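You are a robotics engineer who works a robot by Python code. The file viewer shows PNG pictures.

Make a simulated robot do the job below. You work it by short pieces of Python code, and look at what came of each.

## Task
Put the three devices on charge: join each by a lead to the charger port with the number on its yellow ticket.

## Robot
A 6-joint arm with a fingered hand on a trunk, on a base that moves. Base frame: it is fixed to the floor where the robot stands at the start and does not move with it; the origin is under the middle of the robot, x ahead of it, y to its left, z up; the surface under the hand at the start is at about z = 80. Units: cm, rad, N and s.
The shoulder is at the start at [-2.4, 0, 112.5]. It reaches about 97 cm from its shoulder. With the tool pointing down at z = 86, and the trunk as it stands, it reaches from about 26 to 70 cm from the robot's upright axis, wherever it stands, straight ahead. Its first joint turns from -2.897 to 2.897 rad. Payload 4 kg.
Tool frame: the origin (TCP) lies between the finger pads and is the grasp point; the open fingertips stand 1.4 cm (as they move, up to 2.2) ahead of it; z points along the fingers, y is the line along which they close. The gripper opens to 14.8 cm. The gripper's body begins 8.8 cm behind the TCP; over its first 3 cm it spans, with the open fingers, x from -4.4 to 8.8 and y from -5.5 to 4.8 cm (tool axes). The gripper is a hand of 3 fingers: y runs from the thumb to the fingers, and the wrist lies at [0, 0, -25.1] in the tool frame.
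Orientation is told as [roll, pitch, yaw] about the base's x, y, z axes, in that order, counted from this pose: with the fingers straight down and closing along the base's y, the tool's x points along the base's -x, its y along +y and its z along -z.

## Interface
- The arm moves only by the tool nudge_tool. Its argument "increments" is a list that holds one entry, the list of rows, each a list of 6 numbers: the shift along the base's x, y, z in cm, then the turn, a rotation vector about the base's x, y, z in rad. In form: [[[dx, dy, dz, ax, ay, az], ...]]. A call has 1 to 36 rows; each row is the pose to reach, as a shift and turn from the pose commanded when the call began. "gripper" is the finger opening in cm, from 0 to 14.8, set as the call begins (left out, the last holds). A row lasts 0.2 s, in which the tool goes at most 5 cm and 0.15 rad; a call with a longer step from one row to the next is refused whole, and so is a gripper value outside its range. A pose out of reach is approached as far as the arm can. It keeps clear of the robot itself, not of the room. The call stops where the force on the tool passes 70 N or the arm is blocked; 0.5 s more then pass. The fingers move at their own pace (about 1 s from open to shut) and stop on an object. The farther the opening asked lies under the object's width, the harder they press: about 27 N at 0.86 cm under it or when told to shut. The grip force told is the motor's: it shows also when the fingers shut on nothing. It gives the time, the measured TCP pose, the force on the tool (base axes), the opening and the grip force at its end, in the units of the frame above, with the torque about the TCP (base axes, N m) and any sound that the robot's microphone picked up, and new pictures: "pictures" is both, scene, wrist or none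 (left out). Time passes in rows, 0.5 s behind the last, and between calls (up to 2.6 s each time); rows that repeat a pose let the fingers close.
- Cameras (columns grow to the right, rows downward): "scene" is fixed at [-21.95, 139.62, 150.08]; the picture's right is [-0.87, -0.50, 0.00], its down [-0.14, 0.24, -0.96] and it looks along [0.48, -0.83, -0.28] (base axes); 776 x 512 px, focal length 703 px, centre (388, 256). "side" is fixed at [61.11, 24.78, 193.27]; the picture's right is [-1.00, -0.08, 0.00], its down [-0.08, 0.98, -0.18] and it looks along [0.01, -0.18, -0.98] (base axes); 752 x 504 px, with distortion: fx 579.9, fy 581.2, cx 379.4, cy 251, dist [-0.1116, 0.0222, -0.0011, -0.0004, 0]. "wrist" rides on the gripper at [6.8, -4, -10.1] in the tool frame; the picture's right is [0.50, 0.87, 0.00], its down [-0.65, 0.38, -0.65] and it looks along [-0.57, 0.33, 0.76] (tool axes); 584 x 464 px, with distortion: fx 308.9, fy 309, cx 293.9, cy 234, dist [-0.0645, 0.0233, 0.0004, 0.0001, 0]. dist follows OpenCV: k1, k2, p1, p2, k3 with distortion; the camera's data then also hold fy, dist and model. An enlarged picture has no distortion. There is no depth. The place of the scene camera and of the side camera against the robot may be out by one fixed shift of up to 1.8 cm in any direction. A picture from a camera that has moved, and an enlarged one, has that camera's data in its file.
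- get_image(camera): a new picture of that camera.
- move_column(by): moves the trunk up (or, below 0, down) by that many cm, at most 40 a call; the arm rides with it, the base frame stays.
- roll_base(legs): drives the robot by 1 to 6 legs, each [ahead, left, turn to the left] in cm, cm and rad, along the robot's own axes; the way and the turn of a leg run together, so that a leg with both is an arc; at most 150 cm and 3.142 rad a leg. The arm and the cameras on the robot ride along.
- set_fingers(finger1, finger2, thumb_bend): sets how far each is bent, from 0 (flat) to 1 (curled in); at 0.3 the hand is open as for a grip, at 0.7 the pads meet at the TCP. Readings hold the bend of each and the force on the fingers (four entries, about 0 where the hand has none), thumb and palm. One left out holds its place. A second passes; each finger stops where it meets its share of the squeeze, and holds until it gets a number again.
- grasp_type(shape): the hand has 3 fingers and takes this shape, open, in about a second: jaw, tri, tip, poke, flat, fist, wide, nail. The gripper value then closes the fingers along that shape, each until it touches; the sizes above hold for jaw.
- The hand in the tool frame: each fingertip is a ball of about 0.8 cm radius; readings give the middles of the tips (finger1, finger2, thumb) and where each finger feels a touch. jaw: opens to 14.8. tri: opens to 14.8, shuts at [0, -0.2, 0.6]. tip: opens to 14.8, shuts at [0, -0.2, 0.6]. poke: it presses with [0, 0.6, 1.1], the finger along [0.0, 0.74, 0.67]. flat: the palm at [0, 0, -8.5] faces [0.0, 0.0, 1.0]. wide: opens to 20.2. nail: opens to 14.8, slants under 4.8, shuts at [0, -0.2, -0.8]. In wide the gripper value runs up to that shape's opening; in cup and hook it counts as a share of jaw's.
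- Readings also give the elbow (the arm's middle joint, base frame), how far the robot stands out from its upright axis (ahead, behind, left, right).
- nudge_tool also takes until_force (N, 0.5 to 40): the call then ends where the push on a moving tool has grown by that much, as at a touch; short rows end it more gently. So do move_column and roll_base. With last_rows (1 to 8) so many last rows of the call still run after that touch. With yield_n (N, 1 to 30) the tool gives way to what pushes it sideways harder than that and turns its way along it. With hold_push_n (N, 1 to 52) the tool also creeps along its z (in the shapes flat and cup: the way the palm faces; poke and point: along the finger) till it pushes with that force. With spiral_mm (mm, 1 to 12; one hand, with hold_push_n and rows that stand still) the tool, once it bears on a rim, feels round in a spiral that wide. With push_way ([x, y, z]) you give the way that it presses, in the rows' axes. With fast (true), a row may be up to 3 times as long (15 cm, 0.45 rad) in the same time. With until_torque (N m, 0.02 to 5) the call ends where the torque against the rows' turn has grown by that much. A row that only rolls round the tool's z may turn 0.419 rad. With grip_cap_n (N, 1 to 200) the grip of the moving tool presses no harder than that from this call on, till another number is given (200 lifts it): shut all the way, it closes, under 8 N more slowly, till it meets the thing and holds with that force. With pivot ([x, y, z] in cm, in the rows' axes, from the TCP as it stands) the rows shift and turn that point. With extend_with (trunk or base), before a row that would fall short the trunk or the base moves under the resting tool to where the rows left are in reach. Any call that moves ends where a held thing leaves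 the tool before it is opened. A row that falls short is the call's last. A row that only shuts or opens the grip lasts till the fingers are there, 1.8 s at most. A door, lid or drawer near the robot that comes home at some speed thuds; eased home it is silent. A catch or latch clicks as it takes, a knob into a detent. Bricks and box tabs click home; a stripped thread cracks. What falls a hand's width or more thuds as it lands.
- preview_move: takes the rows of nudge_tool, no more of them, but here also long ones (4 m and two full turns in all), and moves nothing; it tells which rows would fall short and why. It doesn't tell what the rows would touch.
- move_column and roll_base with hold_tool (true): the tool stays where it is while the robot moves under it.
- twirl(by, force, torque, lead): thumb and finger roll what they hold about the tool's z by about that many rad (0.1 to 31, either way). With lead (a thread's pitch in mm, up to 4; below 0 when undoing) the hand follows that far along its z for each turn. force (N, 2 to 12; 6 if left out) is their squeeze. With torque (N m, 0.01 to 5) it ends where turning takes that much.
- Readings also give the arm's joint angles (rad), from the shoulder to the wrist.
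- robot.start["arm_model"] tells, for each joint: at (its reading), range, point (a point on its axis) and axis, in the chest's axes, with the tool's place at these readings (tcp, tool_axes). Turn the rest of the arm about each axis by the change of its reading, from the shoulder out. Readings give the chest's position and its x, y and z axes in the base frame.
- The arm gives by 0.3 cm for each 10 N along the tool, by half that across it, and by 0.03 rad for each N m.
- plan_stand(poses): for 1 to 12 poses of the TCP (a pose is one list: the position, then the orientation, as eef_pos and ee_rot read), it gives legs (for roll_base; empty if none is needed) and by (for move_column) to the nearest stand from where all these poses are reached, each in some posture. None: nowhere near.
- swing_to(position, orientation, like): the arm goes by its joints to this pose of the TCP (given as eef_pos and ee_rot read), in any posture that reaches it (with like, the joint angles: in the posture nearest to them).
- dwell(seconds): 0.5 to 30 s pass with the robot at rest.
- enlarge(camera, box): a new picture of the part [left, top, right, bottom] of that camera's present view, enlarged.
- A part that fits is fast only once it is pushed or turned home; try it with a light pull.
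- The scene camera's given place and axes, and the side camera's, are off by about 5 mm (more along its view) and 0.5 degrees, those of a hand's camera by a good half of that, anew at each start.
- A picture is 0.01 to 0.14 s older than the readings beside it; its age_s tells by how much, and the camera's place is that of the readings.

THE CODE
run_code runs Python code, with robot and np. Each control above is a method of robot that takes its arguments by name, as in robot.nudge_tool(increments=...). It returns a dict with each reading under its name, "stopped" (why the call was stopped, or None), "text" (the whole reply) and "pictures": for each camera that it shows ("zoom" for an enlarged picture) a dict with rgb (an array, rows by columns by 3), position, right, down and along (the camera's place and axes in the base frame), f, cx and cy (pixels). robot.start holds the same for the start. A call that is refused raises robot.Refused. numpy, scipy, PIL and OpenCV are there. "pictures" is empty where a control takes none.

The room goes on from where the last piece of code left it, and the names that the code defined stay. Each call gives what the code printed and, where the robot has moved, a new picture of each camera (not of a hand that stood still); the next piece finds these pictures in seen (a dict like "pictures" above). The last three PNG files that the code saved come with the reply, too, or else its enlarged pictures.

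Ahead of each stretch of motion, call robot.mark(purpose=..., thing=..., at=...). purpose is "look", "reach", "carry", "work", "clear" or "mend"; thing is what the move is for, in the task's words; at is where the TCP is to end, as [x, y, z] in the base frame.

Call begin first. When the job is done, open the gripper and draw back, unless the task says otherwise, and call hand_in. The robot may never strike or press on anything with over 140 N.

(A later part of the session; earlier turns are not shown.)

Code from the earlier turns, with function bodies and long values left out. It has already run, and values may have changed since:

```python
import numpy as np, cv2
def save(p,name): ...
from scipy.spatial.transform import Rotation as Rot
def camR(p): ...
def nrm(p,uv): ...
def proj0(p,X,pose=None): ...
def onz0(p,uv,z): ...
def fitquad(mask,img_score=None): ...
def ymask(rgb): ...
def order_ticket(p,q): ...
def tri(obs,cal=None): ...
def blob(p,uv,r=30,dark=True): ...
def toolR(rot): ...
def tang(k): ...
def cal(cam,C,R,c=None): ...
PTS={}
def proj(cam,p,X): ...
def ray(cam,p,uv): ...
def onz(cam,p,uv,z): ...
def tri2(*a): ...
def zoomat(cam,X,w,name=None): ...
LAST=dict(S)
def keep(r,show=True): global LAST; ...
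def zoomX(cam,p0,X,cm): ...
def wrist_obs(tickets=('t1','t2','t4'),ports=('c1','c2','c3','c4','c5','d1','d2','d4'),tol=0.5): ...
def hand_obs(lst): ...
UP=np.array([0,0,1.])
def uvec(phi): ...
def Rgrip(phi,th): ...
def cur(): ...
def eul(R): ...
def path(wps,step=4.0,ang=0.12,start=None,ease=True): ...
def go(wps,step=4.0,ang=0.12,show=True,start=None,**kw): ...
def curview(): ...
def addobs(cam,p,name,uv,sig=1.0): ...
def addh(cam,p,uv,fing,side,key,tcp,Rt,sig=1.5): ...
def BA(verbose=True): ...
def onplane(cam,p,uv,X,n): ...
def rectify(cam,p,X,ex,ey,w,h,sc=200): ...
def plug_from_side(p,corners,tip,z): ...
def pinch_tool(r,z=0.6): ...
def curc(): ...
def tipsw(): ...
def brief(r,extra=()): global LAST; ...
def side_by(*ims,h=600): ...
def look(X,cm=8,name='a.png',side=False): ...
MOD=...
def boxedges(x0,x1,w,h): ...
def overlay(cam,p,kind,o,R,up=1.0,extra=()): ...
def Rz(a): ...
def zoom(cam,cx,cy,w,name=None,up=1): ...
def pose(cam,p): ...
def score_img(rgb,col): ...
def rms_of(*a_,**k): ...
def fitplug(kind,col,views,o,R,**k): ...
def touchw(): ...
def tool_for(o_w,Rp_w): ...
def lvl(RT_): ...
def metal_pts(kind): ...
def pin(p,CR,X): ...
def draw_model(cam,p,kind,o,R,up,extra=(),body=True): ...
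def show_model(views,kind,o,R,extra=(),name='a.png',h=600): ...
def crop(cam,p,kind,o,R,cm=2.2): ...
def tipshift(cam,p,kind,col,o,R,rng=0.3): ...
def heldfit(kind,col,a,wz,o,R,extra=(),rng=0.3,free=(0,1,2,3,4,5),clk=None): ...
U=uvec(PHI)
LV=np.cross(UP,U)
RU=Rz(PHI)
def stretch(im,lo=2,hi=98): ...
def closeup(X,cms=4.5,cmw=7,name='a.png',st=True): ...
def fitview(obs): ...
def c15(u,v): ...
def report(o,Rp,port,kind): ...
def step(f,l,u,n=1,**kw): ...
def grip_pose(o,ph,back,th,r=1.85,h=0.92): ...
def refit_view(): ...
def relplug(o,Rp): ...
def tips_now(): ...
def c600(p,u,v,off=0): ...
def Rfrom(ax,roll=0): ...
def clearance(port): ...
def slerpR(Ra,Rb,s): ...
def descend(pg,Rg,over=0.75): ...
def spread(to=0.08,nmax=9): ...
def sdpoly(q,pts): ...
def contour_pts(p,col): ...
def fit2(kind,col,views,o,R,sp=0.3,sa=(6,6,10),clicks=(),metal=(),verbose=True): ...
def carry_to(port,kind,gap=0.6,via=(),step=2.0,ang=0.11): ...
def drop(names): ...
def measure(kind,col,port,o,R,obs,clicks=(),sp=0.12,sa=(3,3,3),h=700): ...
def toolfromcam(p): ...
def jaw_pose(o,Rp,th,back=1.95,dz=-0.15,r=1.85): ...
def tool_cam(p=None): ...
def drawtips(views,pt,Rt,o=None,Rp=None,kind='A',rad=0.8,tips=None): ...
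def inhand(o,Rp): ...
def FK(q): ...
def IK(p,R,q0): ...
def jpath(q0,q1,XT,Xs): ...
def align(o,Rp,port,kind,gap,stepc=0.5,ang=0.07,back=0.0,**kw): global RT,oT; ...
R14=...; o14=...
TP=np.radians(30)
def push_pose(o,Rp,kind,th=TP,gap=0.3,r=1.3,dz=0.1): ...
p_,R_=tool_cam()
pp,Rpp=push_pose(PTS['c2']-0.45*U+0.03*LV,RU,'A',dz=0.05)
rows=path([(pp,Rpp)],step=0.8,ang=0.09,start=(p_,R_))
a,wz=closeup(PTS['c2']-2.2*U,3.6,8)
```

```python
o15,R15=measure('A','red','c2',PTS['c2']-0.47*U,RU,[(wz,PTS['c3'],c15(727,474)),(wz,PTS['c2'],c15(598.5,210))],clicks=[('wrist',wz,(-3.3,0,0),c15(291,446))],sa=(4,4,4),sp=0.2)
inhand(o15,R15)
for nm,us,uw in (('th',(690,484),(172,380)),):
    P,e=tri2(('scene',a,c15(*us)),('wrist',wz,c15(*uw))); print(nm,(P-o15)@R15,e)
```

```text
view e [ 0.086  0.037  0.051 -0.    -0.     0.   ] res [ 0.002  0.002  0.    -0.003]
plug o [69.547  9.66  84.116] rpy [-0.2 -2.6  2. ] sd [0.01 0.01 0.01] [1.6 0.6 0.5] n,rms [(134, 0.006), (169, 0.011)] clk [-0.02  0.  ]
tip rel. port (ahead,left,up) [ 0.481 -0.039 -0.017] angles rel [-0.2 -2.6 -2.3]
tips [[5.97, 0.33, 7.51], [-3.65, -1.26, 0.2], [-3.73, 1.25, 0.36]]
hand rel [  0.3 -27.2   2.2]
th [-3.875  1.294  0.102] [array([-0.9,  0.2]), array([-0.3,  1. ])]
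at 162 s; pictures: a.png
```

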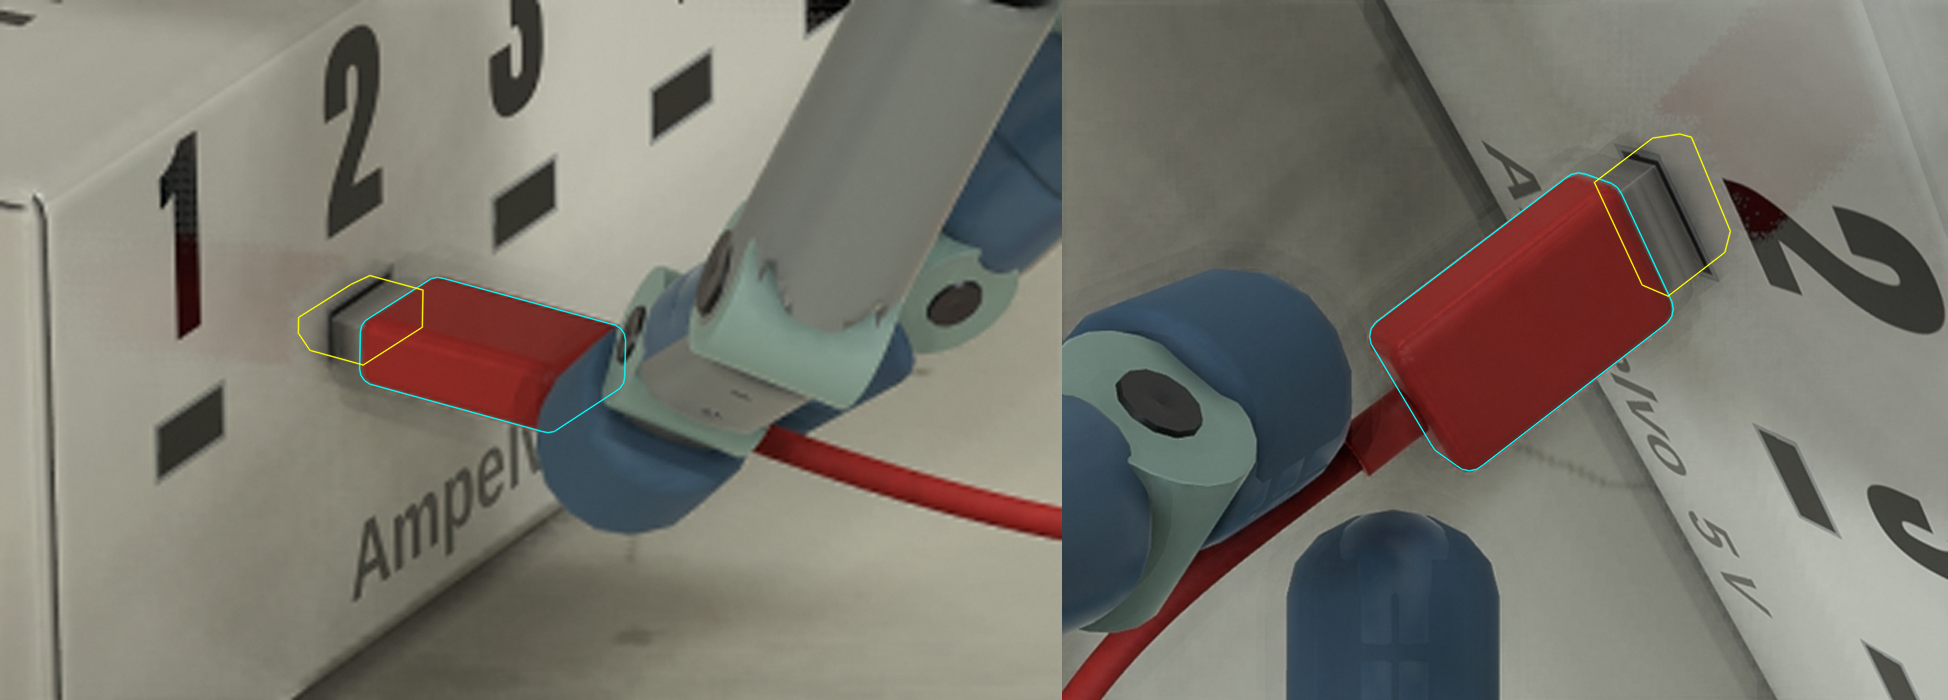

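```python
r=brief(robot.set_fingers(finger2=0.686,thumb_bend=0.686))
rows=[list(f*U+u*UP)+[0,0,0] for f,u in ((0.2,-0.1),(0.4,-0.12),(0.55,-0.1),(0.7,-0.06),(0.85,-0.02),(1.0,0.02),(1.15,0.05),(1.15,0.05),(1.15,0.05))]
r=brief(robot.nudge_tool(increments=[rows],until_force=16))
a,wz=closeup(PTS['c2']-1.7*U,3.6,8)
```

```text
{'t': 162.4, 'eef_pos': [66.02, 9.42, 84.98], 'ee_rot': [0.279, 0.445, -2.479], 'contact_force': [-0.1, -0.6, 0.3], 'mean force': [0.03, 0.14, -0.12], 'wrist_torque': [-0.04, 0.01, -0.03], 'gripper_force': 0.0, 'bend': [0.02, 0.68, 0.68], 'finger forces': [0.1, 0.0, 0.1, 0.0, 0.1, 0.0], 'fingertips': [[9.68, 5.58, -1.43], [-1.06, 0.58, 0.59], [0.06, -1.2, 0.69]]}
{'t': 164.7, 'eef_pos': [66.87, 9.61, 85.06], 'ee_rot': [0.277, 0.441, -2.478], 'contact_force': [-8.2, 1.5, -0.3], 'mean force': [-10.17, 0.37, -0.12], 'wrist_torque': [0.04, 0.11, 0.09], 'gripper_force': 4.7, 'bend': [0.02, 0.68, 0.68], 'finger forces': [0.0, 1.4, 0.0, 0.1, 7.9, 0.1], 'fingertips': [[9.68, 5.58, -1.43], [-0.99, 0.76, 0.6], [-0.06, -1.37, 0.66]], 'touch': [None, [-0.44, 0.24, 0.66], [0.45, -1.07, 0.93]]}
at 165 s; pictures: scene, wrist, side, s.png, w.png
```

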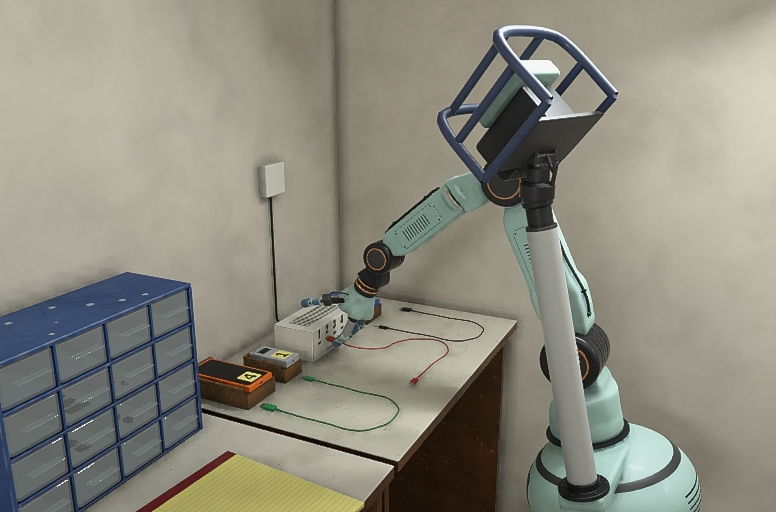

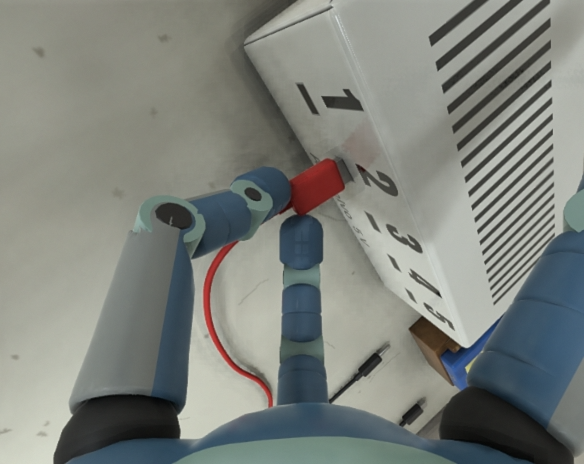

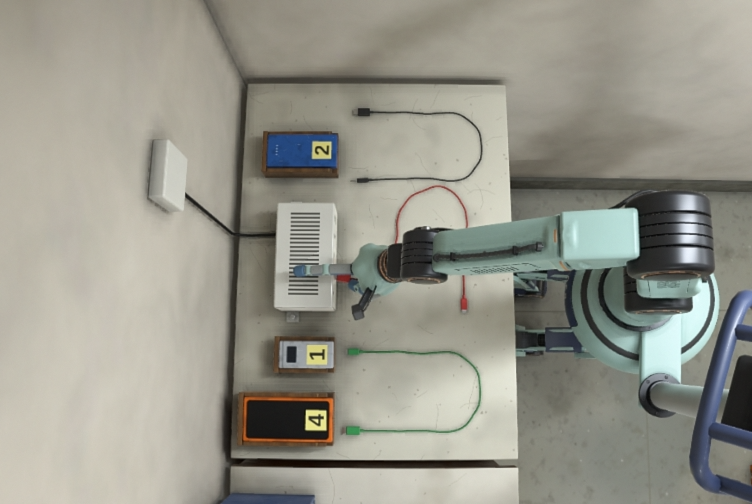

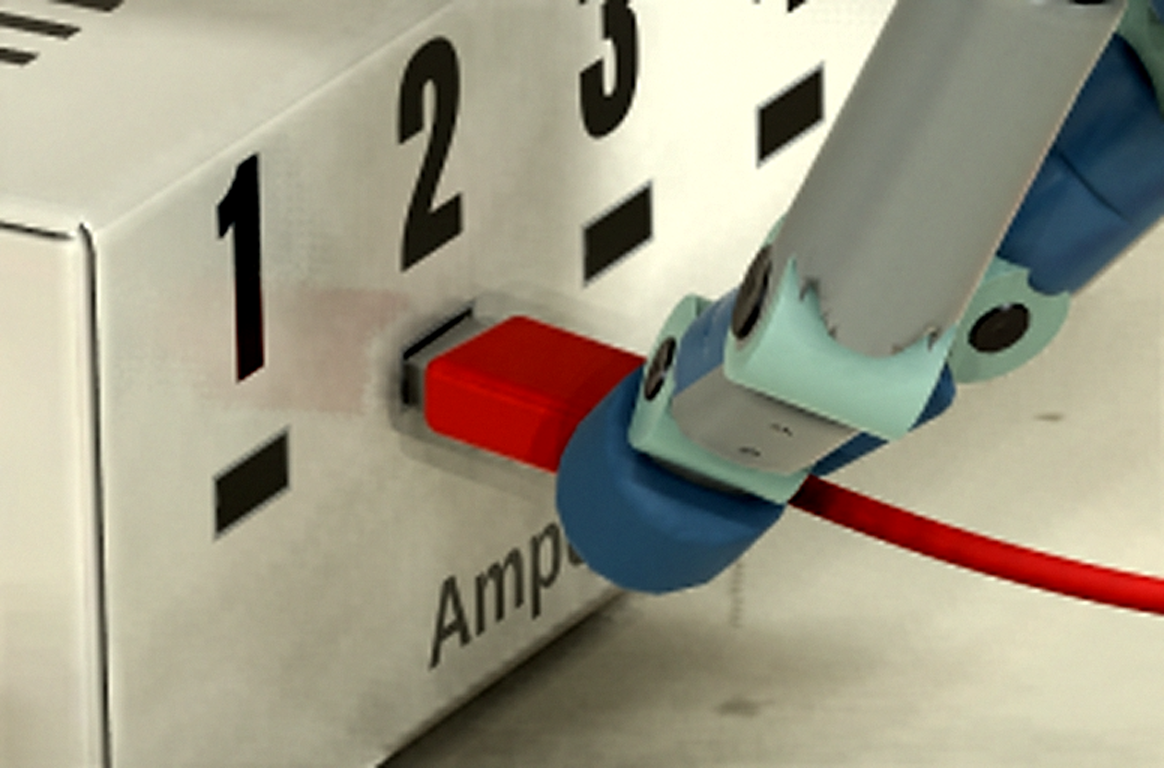

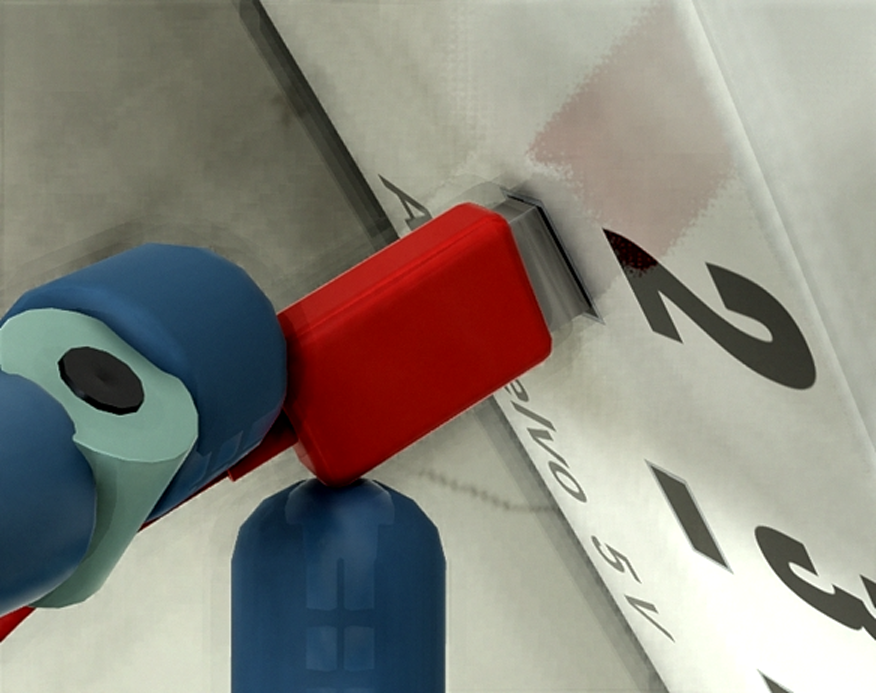

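```python
o16,R16=measure('A','red','c2',PTS['c2']-0.35*U,RU@Rz(-0.15),[(wz,PTS['c3'],c15(688,515))],sa=(4,4,4),sp=0.2)
inhand(o16,R16)
```

```text
view e [ 0.219  0.082  0.035 -0.    -0.     0.   ] res [ 0.003 -0.004]
plug o [69.565  9.753 84.122] rpy [-0.7 -2.8 -3.8] sd [0.02 0.01 0.01] [1.6 1.1 0.8] n,rms [(93, 0.009), (139, 0.009)] clk []
tip rel. port (ahead,left,up) [ 0.498 -0.039 -0.007] angles rel [-0.7 -2.8 -8.1]
tips [[6.7, 0.99, 7.48], [-2.53, -1.39, 0.39], [-3.06, 0.86, 0.26]]
touch [[-2.41, -0.65, 0.44], [-2.42, 0.95, 0.28]]
hand rel [  1.1 -26.9   7.7]
at 165 s; pictures: a.png
```

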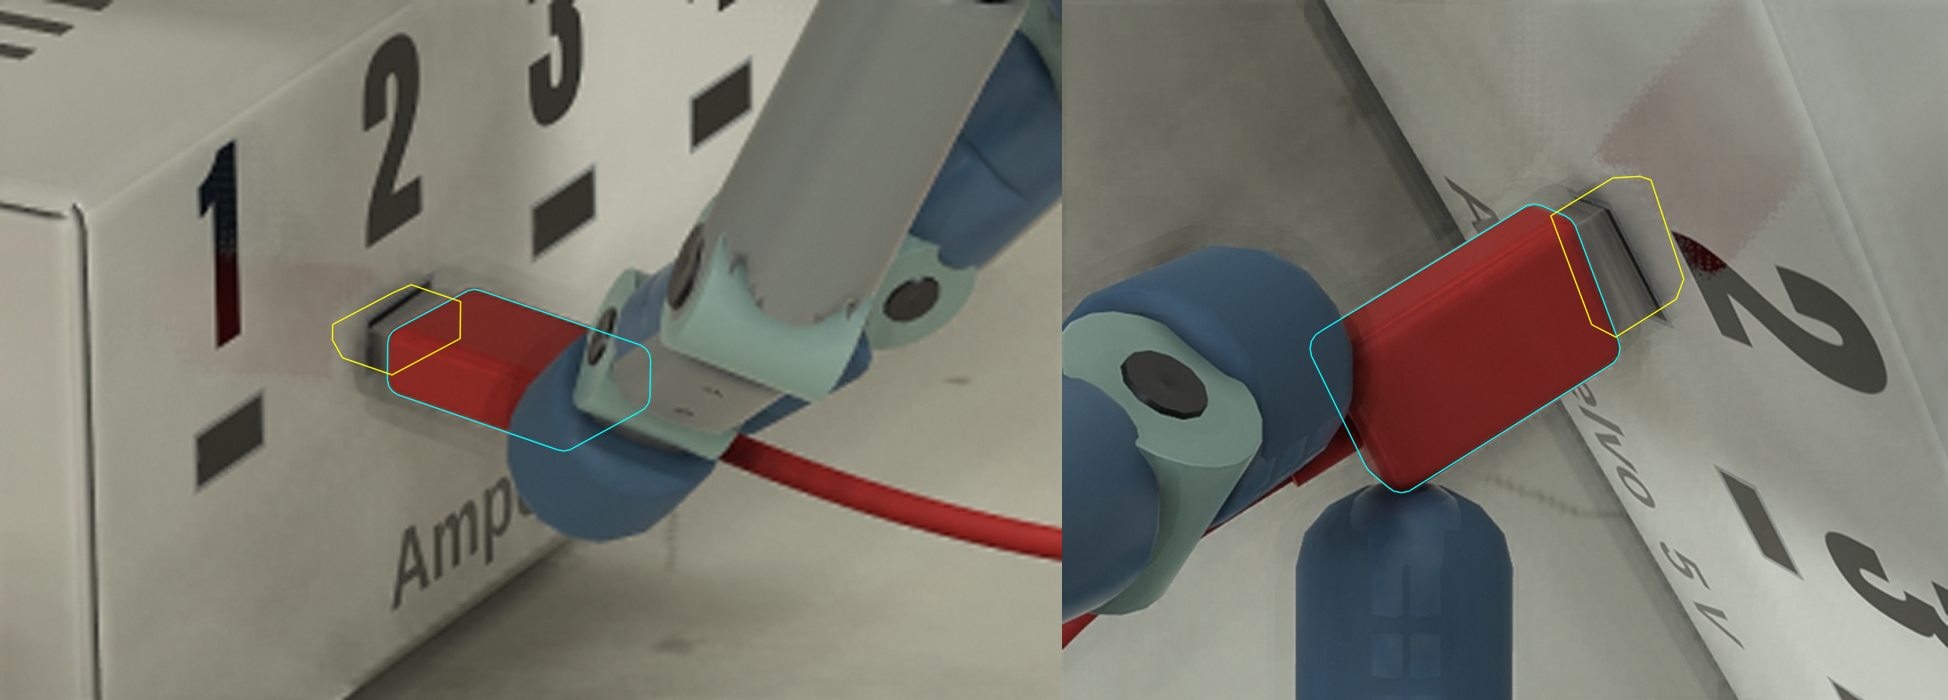

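```python
rows=[list(f*U+l*LV+u*UP)+[0,0,0] for f,l,u in ((0.0,-0.15,0),(0.03,-0.3,0),(0.08,-0.45,0.02),(0.18,-0.55,0.05),(0.3,-0.58,0.07),(0.3,-0.58,0.07),(0.3,-0.58,0.07))]
r=brief(robot.nudge_tool(increments=[rows],until_force=12))
a,wz=closeup(PTS['c2']-1.7*U,3.6,8)
```

```text
{'t': 166.9, 'eef_pos': [67.07, 9.01, 85.12], 'ee_rot': [0.277, 0.439, -2.475], 'contact_force': [-4.5, 1.8, -0.7], 'mean force': [-14.27, 3.27, 0.05], 'wrist_torque': [0.03, 0.03, 0.05], 'gripper_force': 1.8, 'bend': [0.02, 0.68, 0.68], 'finger forces': [0.1, 0.0, 0.0, 0.1, 3.7, 0.0], 'fingertips': [[9.68, 5.58, -1.43], [-0.96, 0.56, 0.59], [-0.04, -1.31, 0.73]], 'touch': [None, None, [0.54, -0.97, 0.9]], 'stopped': 'stopped in row 7: the held thing left the tool; the commanded pose is now the measured one'}
  >> heard: snap
  >> stopped in row 7: the held thing left the tool; the commanded pose is now the measured one
at 167 s; pictures: scene, wrist, side, s.png, w.png
```

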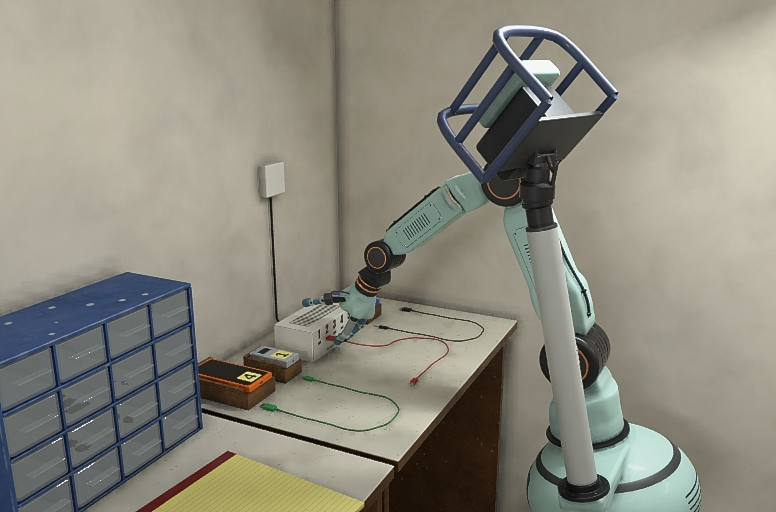

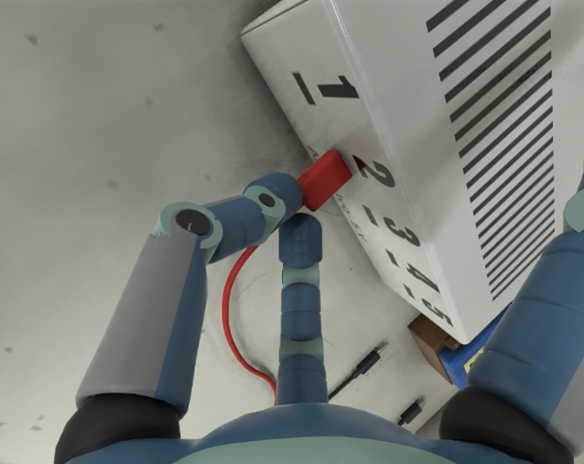

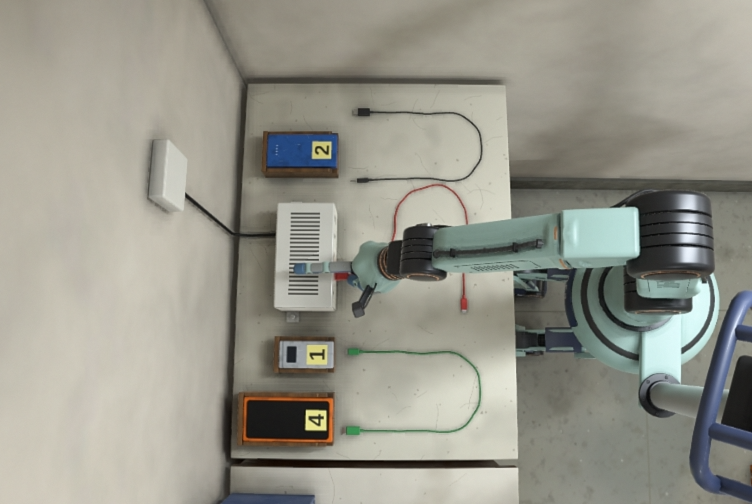

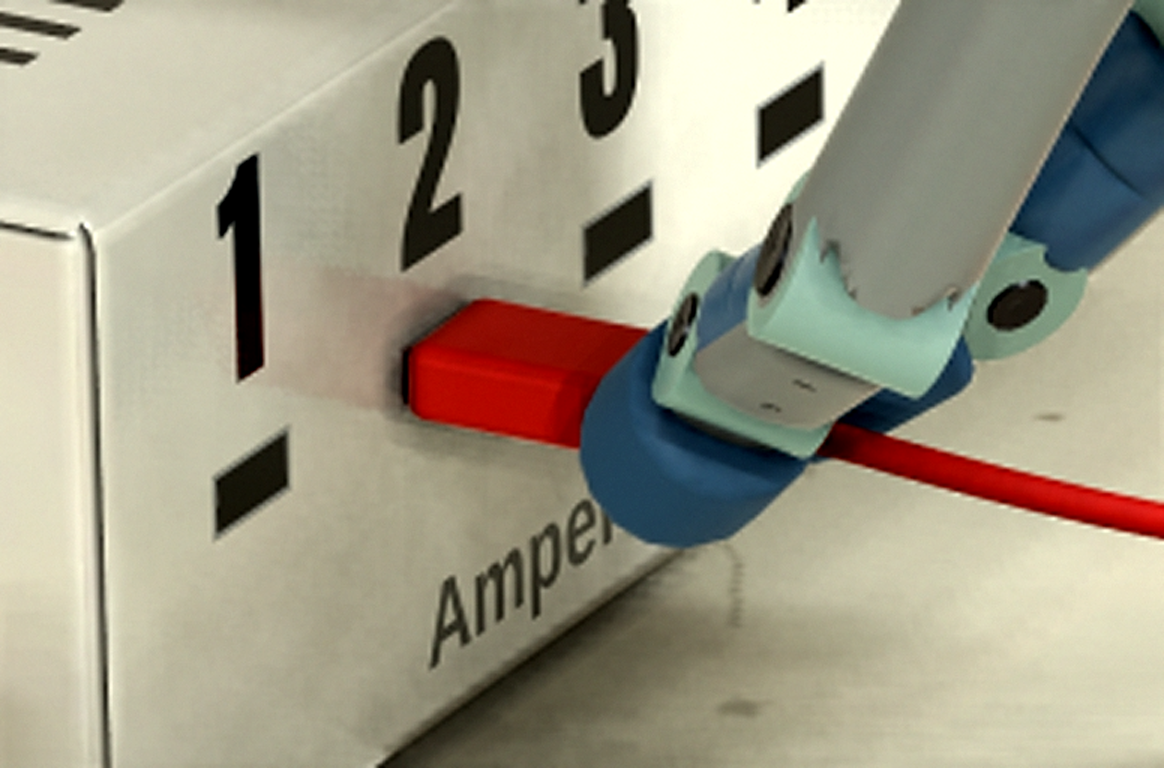

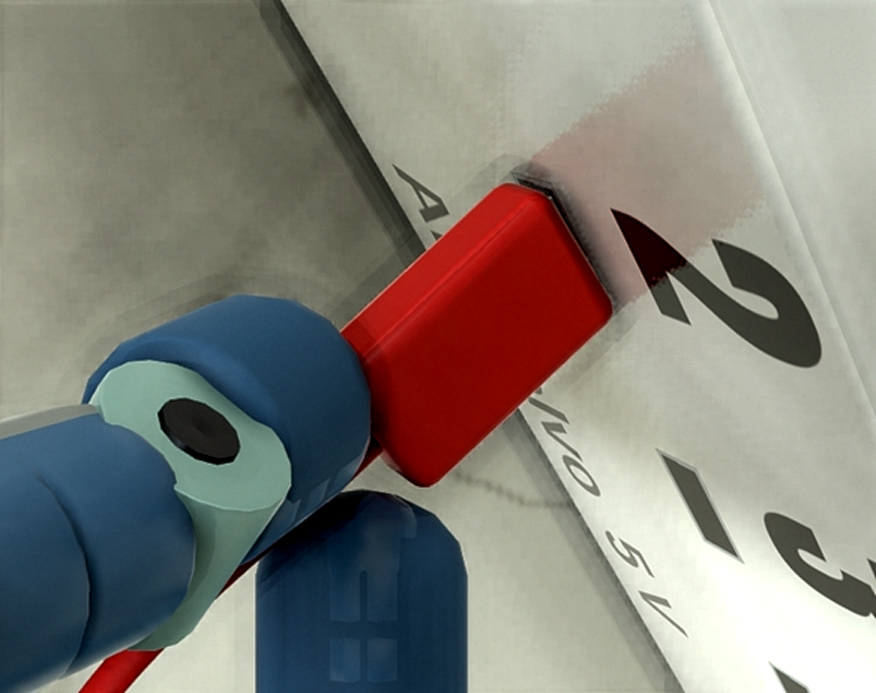

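```python
print(LAST['text'])
o17,R17=measure('A','red','c2',PTS['c2']-0.15*U,RU@Rz(0.12),[(wz,PTS['c3'],c15(700,505))],sa=(4,4,4),sp=0.2)
inhand(o17,R17)
```

```text
t: 166.9
eef_pos: [67.07, 9.01, 85.12]
ee_rot: [0.277, 0.439, -2.475]
contact_force: [-4.5, 1.8, -0.7]
mean force: [-14.27, 3.27, 0.05]
wrist_torque: [0.03, 0.03, 0.05]
gripper_width: 10.61
gripper_force: 1.8
shape: fingers
bend: [0.02, 0.68, 0.68]
finger forces: [0.1, 0.0, 0.0, 0.1, 3.7, 0.0]
fingertips: [[9.68, 5.58, -1.43], [-0.96, 0.56, 0.59], [-0.04, -1.31, 0.73]]
touch: [-, -, [0.54, -0.97, 0.9]]
joint angles: [-0.03, 0.089, 0.0, 1.965, 0.063, 0.346, 0.937]
elbow: [26.09, 7.08, 126.63]
joints allow a turn about the tool's z of: [2.094, -3.84]
trunk travel left (down, up): [-7.6, 24.1]
robot x, y, heading: [13.66, 6.56, -0.003]
stands out: [63.6, 31.7, 35.2, 26.0]
chest position: [7.91, 7.12, 92.98]
chest axes: [[0.9742, -0.0031, -0.2257], [0.0031, 1.0, -0.0001], [0.2257, -0.0006, 0.9742]]
heard: snap
stopped in row 7: the held thing left the tool; the commanded pose is now the measured one
view e [ 0.069 -0.     0.034 -0.    -0.     0.   ] res [ 0.002 -0.001]
plug o [69.969  9.663 84.156] rpy [-0.3 -1.6  8.7] sd [0.01 0.01 0.01] [1.5 0.8 0.8] n,rms [(116, 0.006), (135, 0.008)] clk []
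tip rel. port (ahead,left,up) [0.901 0.037 0.008] angles rel [-0.3 -1.6  4.4]
tips [[6.18, -0.61, 7.62], [-3.29, -0.9, 0.36], [-3.2, 1.18, 0.17]]
touch [[-2.52, 1.12, 0.34]]
hand rel [  0.1 -27.8  -4.1]
at 167 s; pictures: a.png
```

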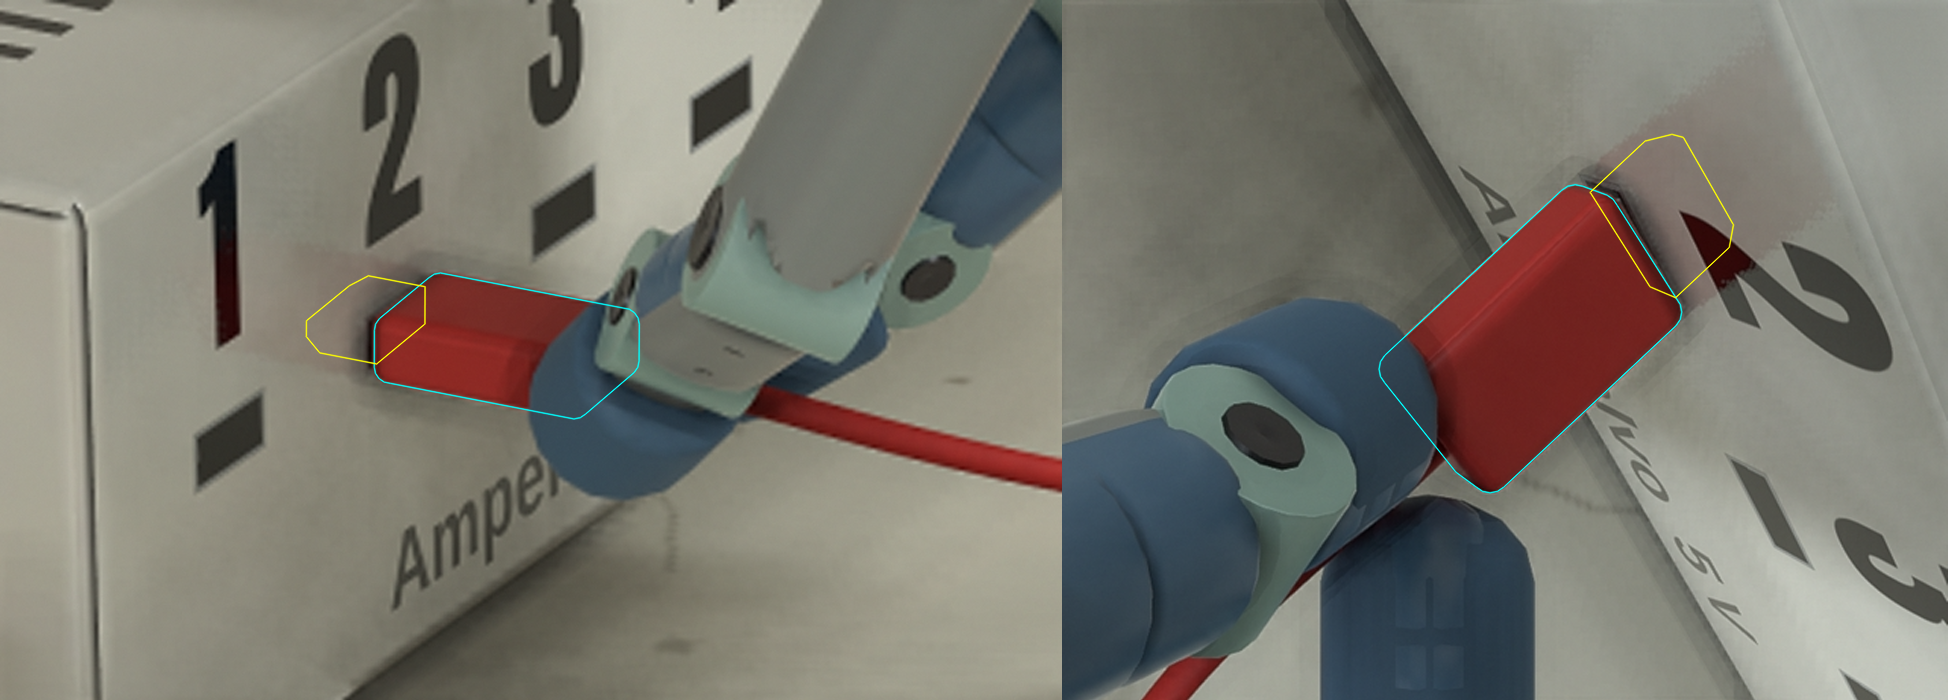

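```python
rows=[list(f*U+l*LV)+[0,0,0] for f,l in ((0.05,0.12),(0.15,0.22),(0.3,0.25),(0.4,0.25),(0.4,0.25))]
r=brief(robot.nudge_tool(increments=[rows],until_force=9))
a,wz=closeup(PTS['c2']-1.7*U,3.6,8)
```

```text
{'t': 168.5, 'eef_pos': [67.04, 9.42, 85.08], 'ee_rot': [0.272, 0.438, -2.479], 'contact_force': [-10.7, -0.3, 0.0], 'wrist_torque': [0.0, 0.07, -0.01], 'gripper_force': 5.8, 'bend': [0.02, 0.67, 0.67], 'finger forces': [0.1, 4.1, 0.0, 0.0, 8.0, 0.0], 'fingertips': [[9.68, 5.58, -1.43], [-1.1, 0.8, 0.51], [-0.1, -1.17, 0.48]], 'touch': [None, [-0.58, 0.68, 0.91], [0.27, -0.72, 0.71]]}
at 169 s; pictures: scene, wrist, side, s.png, w.png
```

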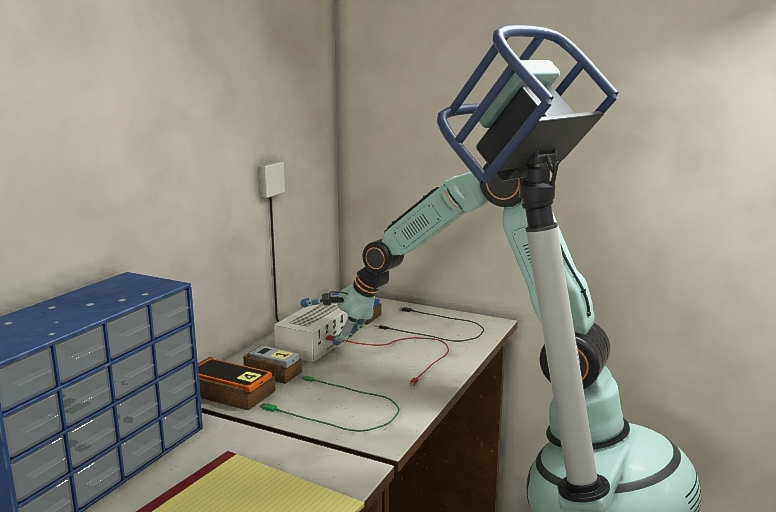

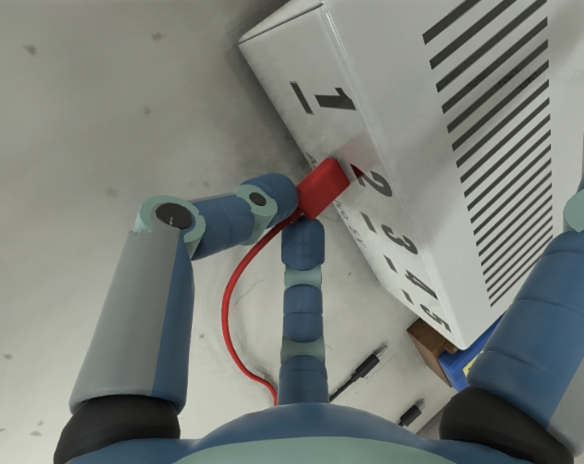

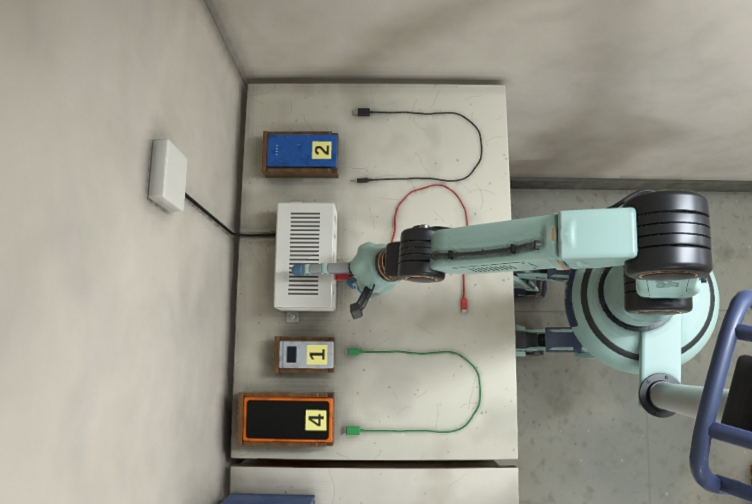

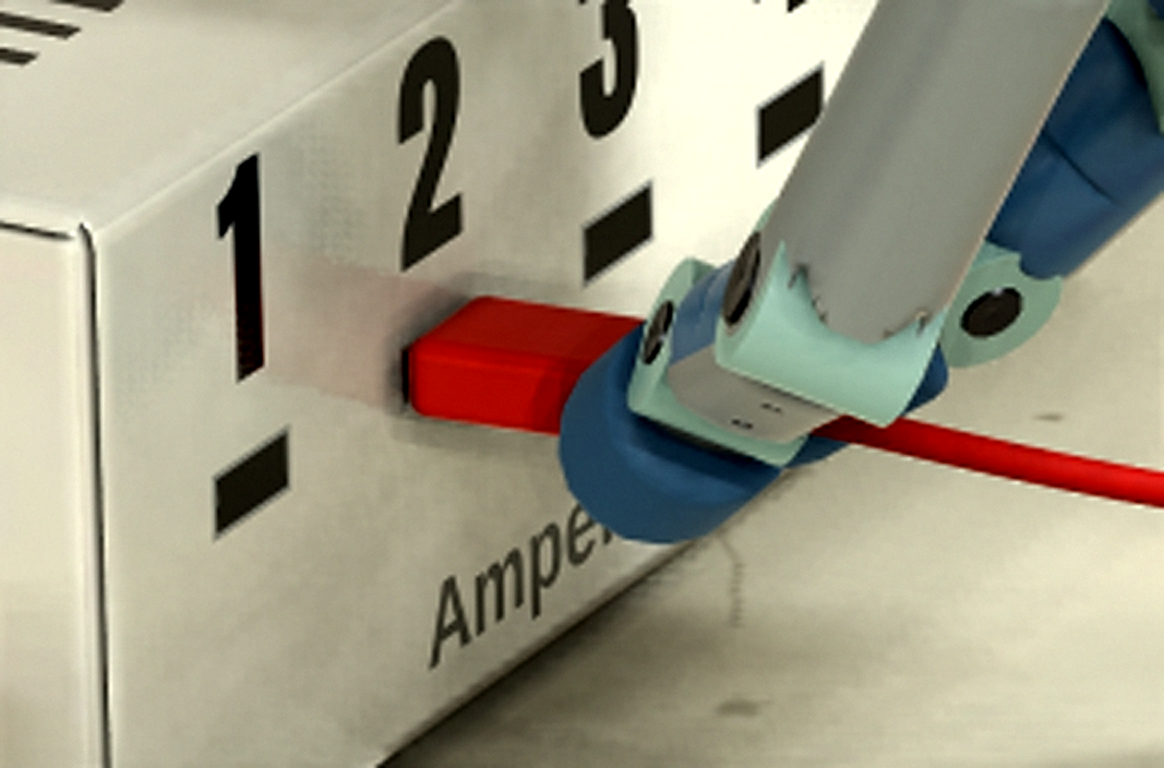

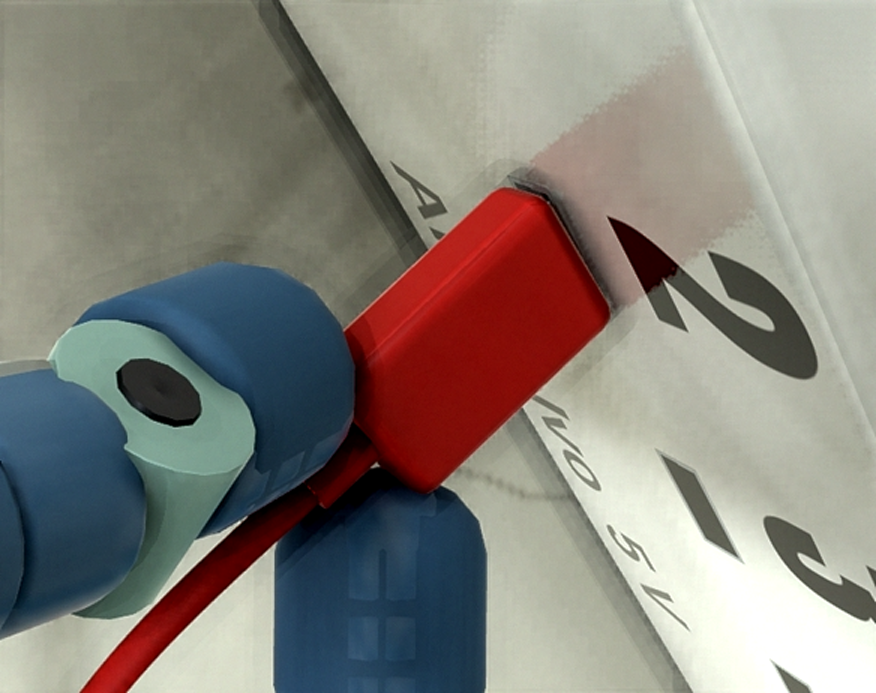

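```python
robot.mark(purpose='work',thing='red lead: light pull on the big plug in port 2',at=list(np.array(LAST['eef_pos'])-0.7*U))
r=brief(robot.nudge_tool(increments=[[list(-0.35*U-0.1*UP)+[0,0,0]]],grip_cap_n=7))
r=brief(robot.set_fingers(finger2=0.73,thumb_bend=0.705))
rows=[list(-f*U)+[0,0,0] for f in (0.15,0.3,0.45,0.45,0.45)]
r=brief(robot.nudge_tool(increments=[rows],until_force=3.5))
a,wz=closeup(PTS['c2']-1.7*U,3.6,8)
```

```text
{'t': 169.2, 'eef_pos': [66.98, 9.5, 84.94], 'ee_rot': [0.276, 0.442, -2.476], 'contact_force': [-2.2, 1.9, -0.2], 'wrist_torque': [0.02, 0.03, 0.0], 'gripper_force': 2.0, 'bend': [0.02, 0.68, 0.67], 'finger forces': [0.0, 0.8, 0.0, 0.1, 2.9, 0.0], 'fingertips': [[9.68, 5.58, -1.43], [-1.01, 0.53, 0.64], [-0.03, -0.98, 0.41]], 'touch': [None, [-0.56, 0.89, 0.98], [0.36, -0.66, 0.67]]}
{'t': 170.1, 'eef_pos': [66.81, 9.46, 85.07], 'ee_rot': [0.273, 0.439, -2.478], 'contact_force': [-6.9, 1.8, -0.4], 'mean force': [-4.55, 1.21, 0.27], 'wrist_torque': [0.03, -0.01, 0.07], 'gripper_force': 3.0, 'bend': [0.02, 0.69, 0.7], 'finger forces': [0.1, 0.4, 0.0, 0.0, 6.0, 0.0], 'fingertips': [[9.68, 5.58, -1.43], [-0.85, 0.66, 0.56], [0.06, -0.97, 0.71]], 'touch': [None, [-0.28, 0.84, 0.92], [0.41, -0.47, 0.99]]}
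{'t': 171.3, 'eef_pos': [66.7, 9.43, 84.91], 'ee_rot': [0.277, 0.441, -2.476], 'contact_force': [0.0, 0.9, 0.1], 'mean force': [0.94, 0.87, 0.25], 'wrist_torque': [0.03, -0.01, 0.02], 'gripper_force': 0.4, 'bend': [0.02, 0.7, 0.7], 'finger forces': [0.0, 0.1, 0.2, 0.0, 1.2, 0.0], 'fingertips': [[9.68, 5.58, -1.43], [-0.73, 0.6, 0.51], [0.01, -0.81, 0.63]], 'touch': [None, None, [0.48, -0.48, 0.82]]}
at 171 s; pictures: scene, wrist, side, s.png, w.png
```

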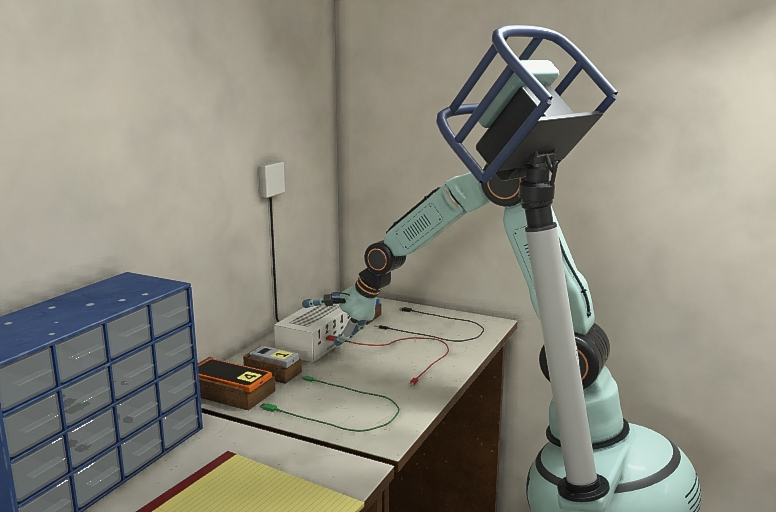

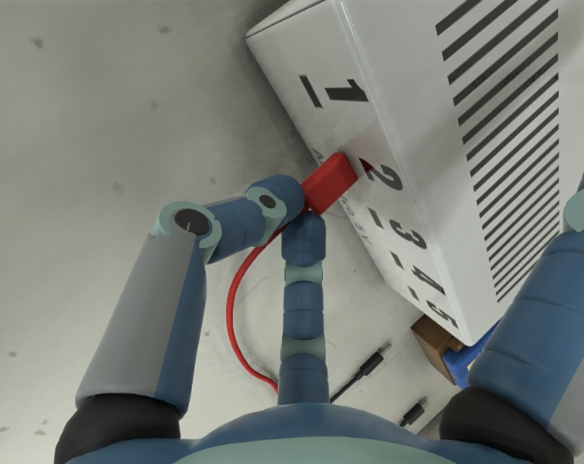

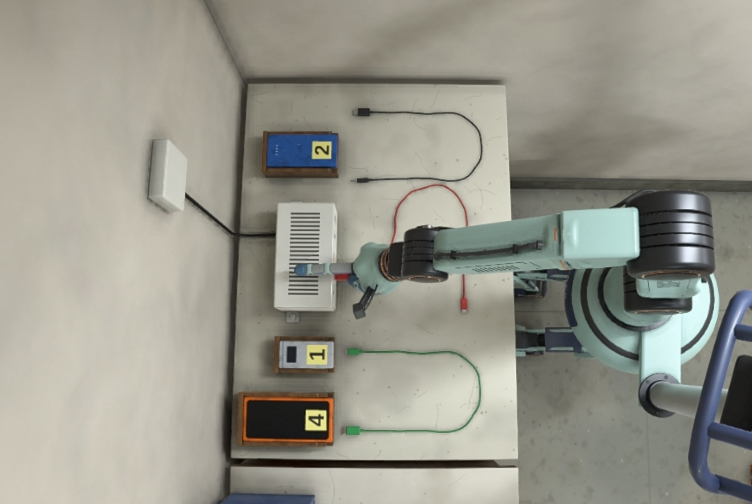

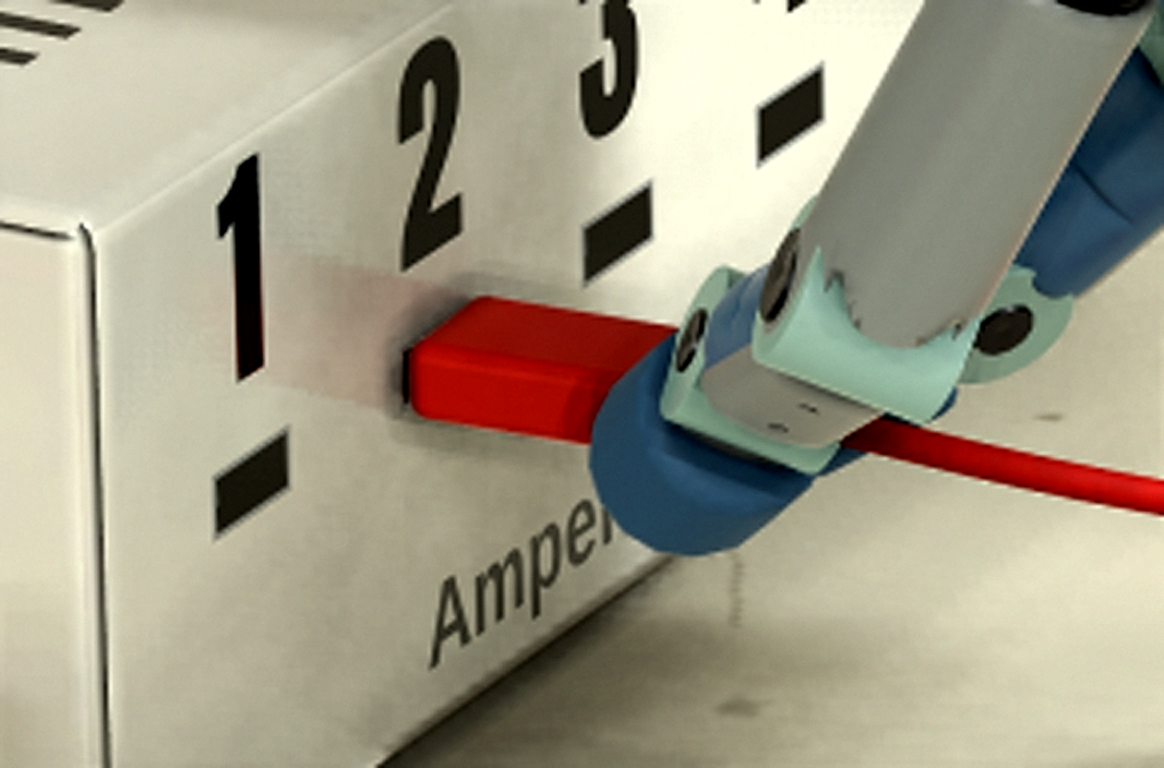

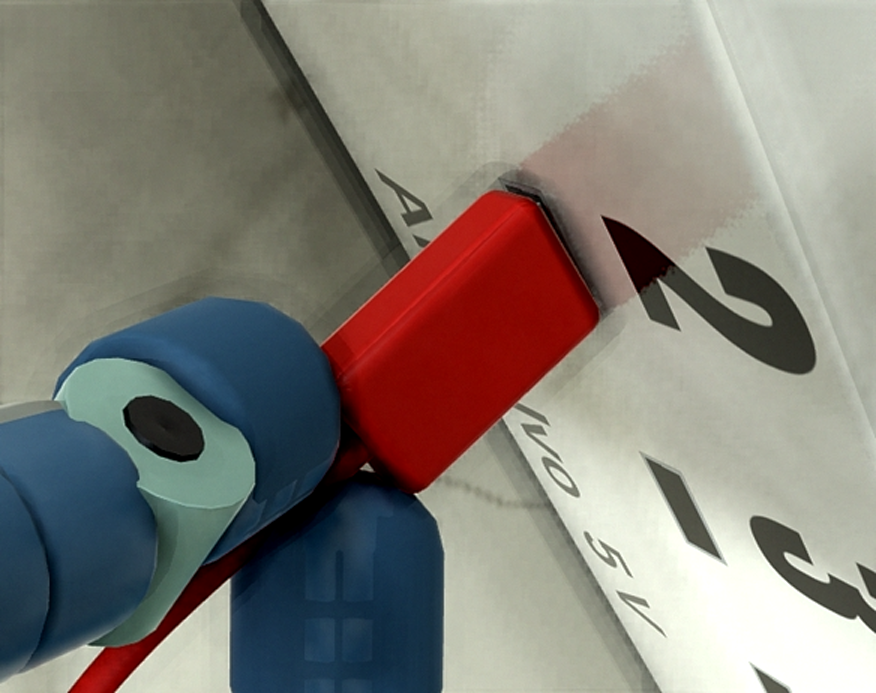

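```python
r=brief(robot.set_fingers(finger2=0.61,thumb_bend=0.61))
o_home=PTS['c2'].copy(); R_home=RU@Rz(0.07)
pj,Rj=jaw_pose(o_home,R_home,TP,back=1.7,dz=0.0)
p_,R_=cur(); 
rows=path([(pj,R_)],step=0.8,start=(p_,R_))
r=brief(robot.nudge_tool(increments=[rows],grip_cap_n=8))
r=brief(robot.set_fingers(finger2=0.69,thumb_bend=0.68))
r=brief(robot.set_fingers(finger2=0.69,thumb_bend=0.68)) if min(r['finger forces'][1],r['finger forces'][4])<2.5 else r
rows=[list(-f*U)+[0,0,0] for f in (0.15,0.3,0.45,0.45,0.45)]
r=brief(robot.nudge_tool(increments=[rows],until_force=4))
a,wz=closeup(PTS['c2']-1.7*U,3.6,8)
```

```text
{'t': 172.7, 'eef_pos': [66.67, 9.4, 84.92], 'ee_rot': [0.277, 0.441, -2.476], 'contact_force': [0.2, 0.0, -0.6], 'mean force': [-0.06, 0.39, 0.15], 'wrist_torque': [0.01, -0.02, -0.01], 'gripper_force': 0.2, 'bend': [0.02, 0.65, 0.66], 'finger forces': [0.1, 0.0, 0.0, 0.0, 0.0, 0.0], 'fingertips': [[9.68, 5.58, -1.43], [-1.49, 0.81, 0.5], [0.01, -1.67, 0.58]]}
{'t': 174.0, 'eef_pos': [68.93, 9.38, 85.25], 'ee_rot': [0.273, 0.441, -2.476], 'contact_force': [0.9, 0.2, -0.2], 'wrist_torque': [-0.03, -0.03, 0.02], 'gripper_force': 0.0, 'bend': [0.02, 0.61, 0.61], 'finger forces': [0.1, 0.0, 0.1, 0.0, 0.0, 0.0], 'fingertips': [[9.68, 5.58, -1.43], [-2.14, 1.19, 0.59], [0.01, -2.42, 0.59]]}
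{'t': 175.3, 'eef_pos': [68.72, 9.5, 85.23], 'ee_rot': [0.274, 0.44, -2.478], 'contact_force': [-2.0, 4.8, -0.4], 'mean force': [-0.72, 1.21, -0.18], 'wrist_torque': [0.06, 0.01, -0.03], 'gripper_force': 4.1, 'bend': [0.02, 0.65, 0.67], 'finger forces': [0.1, 2.0, 0.0, 0.0, 6.5, 0.0], 'fingertips': [[9.68, 5.58, -1.43], [-1.37, 0.88, 0.8], [0.04, -1.61, 0.64]], 'touch': [None, [-1.07, 0.33, 0.74], [-0.39, -1.17, 0.84]]}
{'t': 176.3, 'eef_pos': [68.71, 9.53, 85.19], 'ee_rot': [0.274, 0.44, -2.48], 'contact_force': [-2.7, 4.3, 0.8], 'mean force': [-2.42, 4.84, 0.02], 'wrist_torque': [0.0, -0.03, -0.02], 'gripper_force': 6.2, 'bend': [0.02, 0.65, 0.67], 'finger forces': [0.0, 3.5, 0.0, 0.0, 8.9, 0.0], 'fingertips': [[9.68, 5.58, -1.43], [-1.37, 0.88, 0.8], [0.03, -1.48, 0.69]], 'touch': [None, [-1.18, 0.31, 0.72], [-0.16, -0.93, 0.74]]}
{'t': 177.7, 'eef_pos': [68.72, 9.54, 85.17], 'ee_rot': [0.275, 0.441, -2.477], 'contact_force': [0.5, 2.3, 0.0], 'wrist_torque': [0.01, -0.04, 0.0], 'gripper_force': 5.5, 'bend': [0.02, 0.65, 0.67], 'finger forces': [0.0, 4.9, 0.0, 0.0, 7.1, 0.0], 'fingertips': [[9.68, 5.58, -1.43], [-1.32, 1.14, 0.81], [-0.03, -1.37, 0.66]], 'touch': [None, [-0.97, 0.5, 0.79], [-0.24, -0.97, 0.59]], 'stopped': "stopped in row 4: the force on the tool changed by as much as was asked; the commanded pose now lies on the row's line, as far along as the tool got"}
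at 178 s; pictures: scene, wrist, side, s.png, w.png
```

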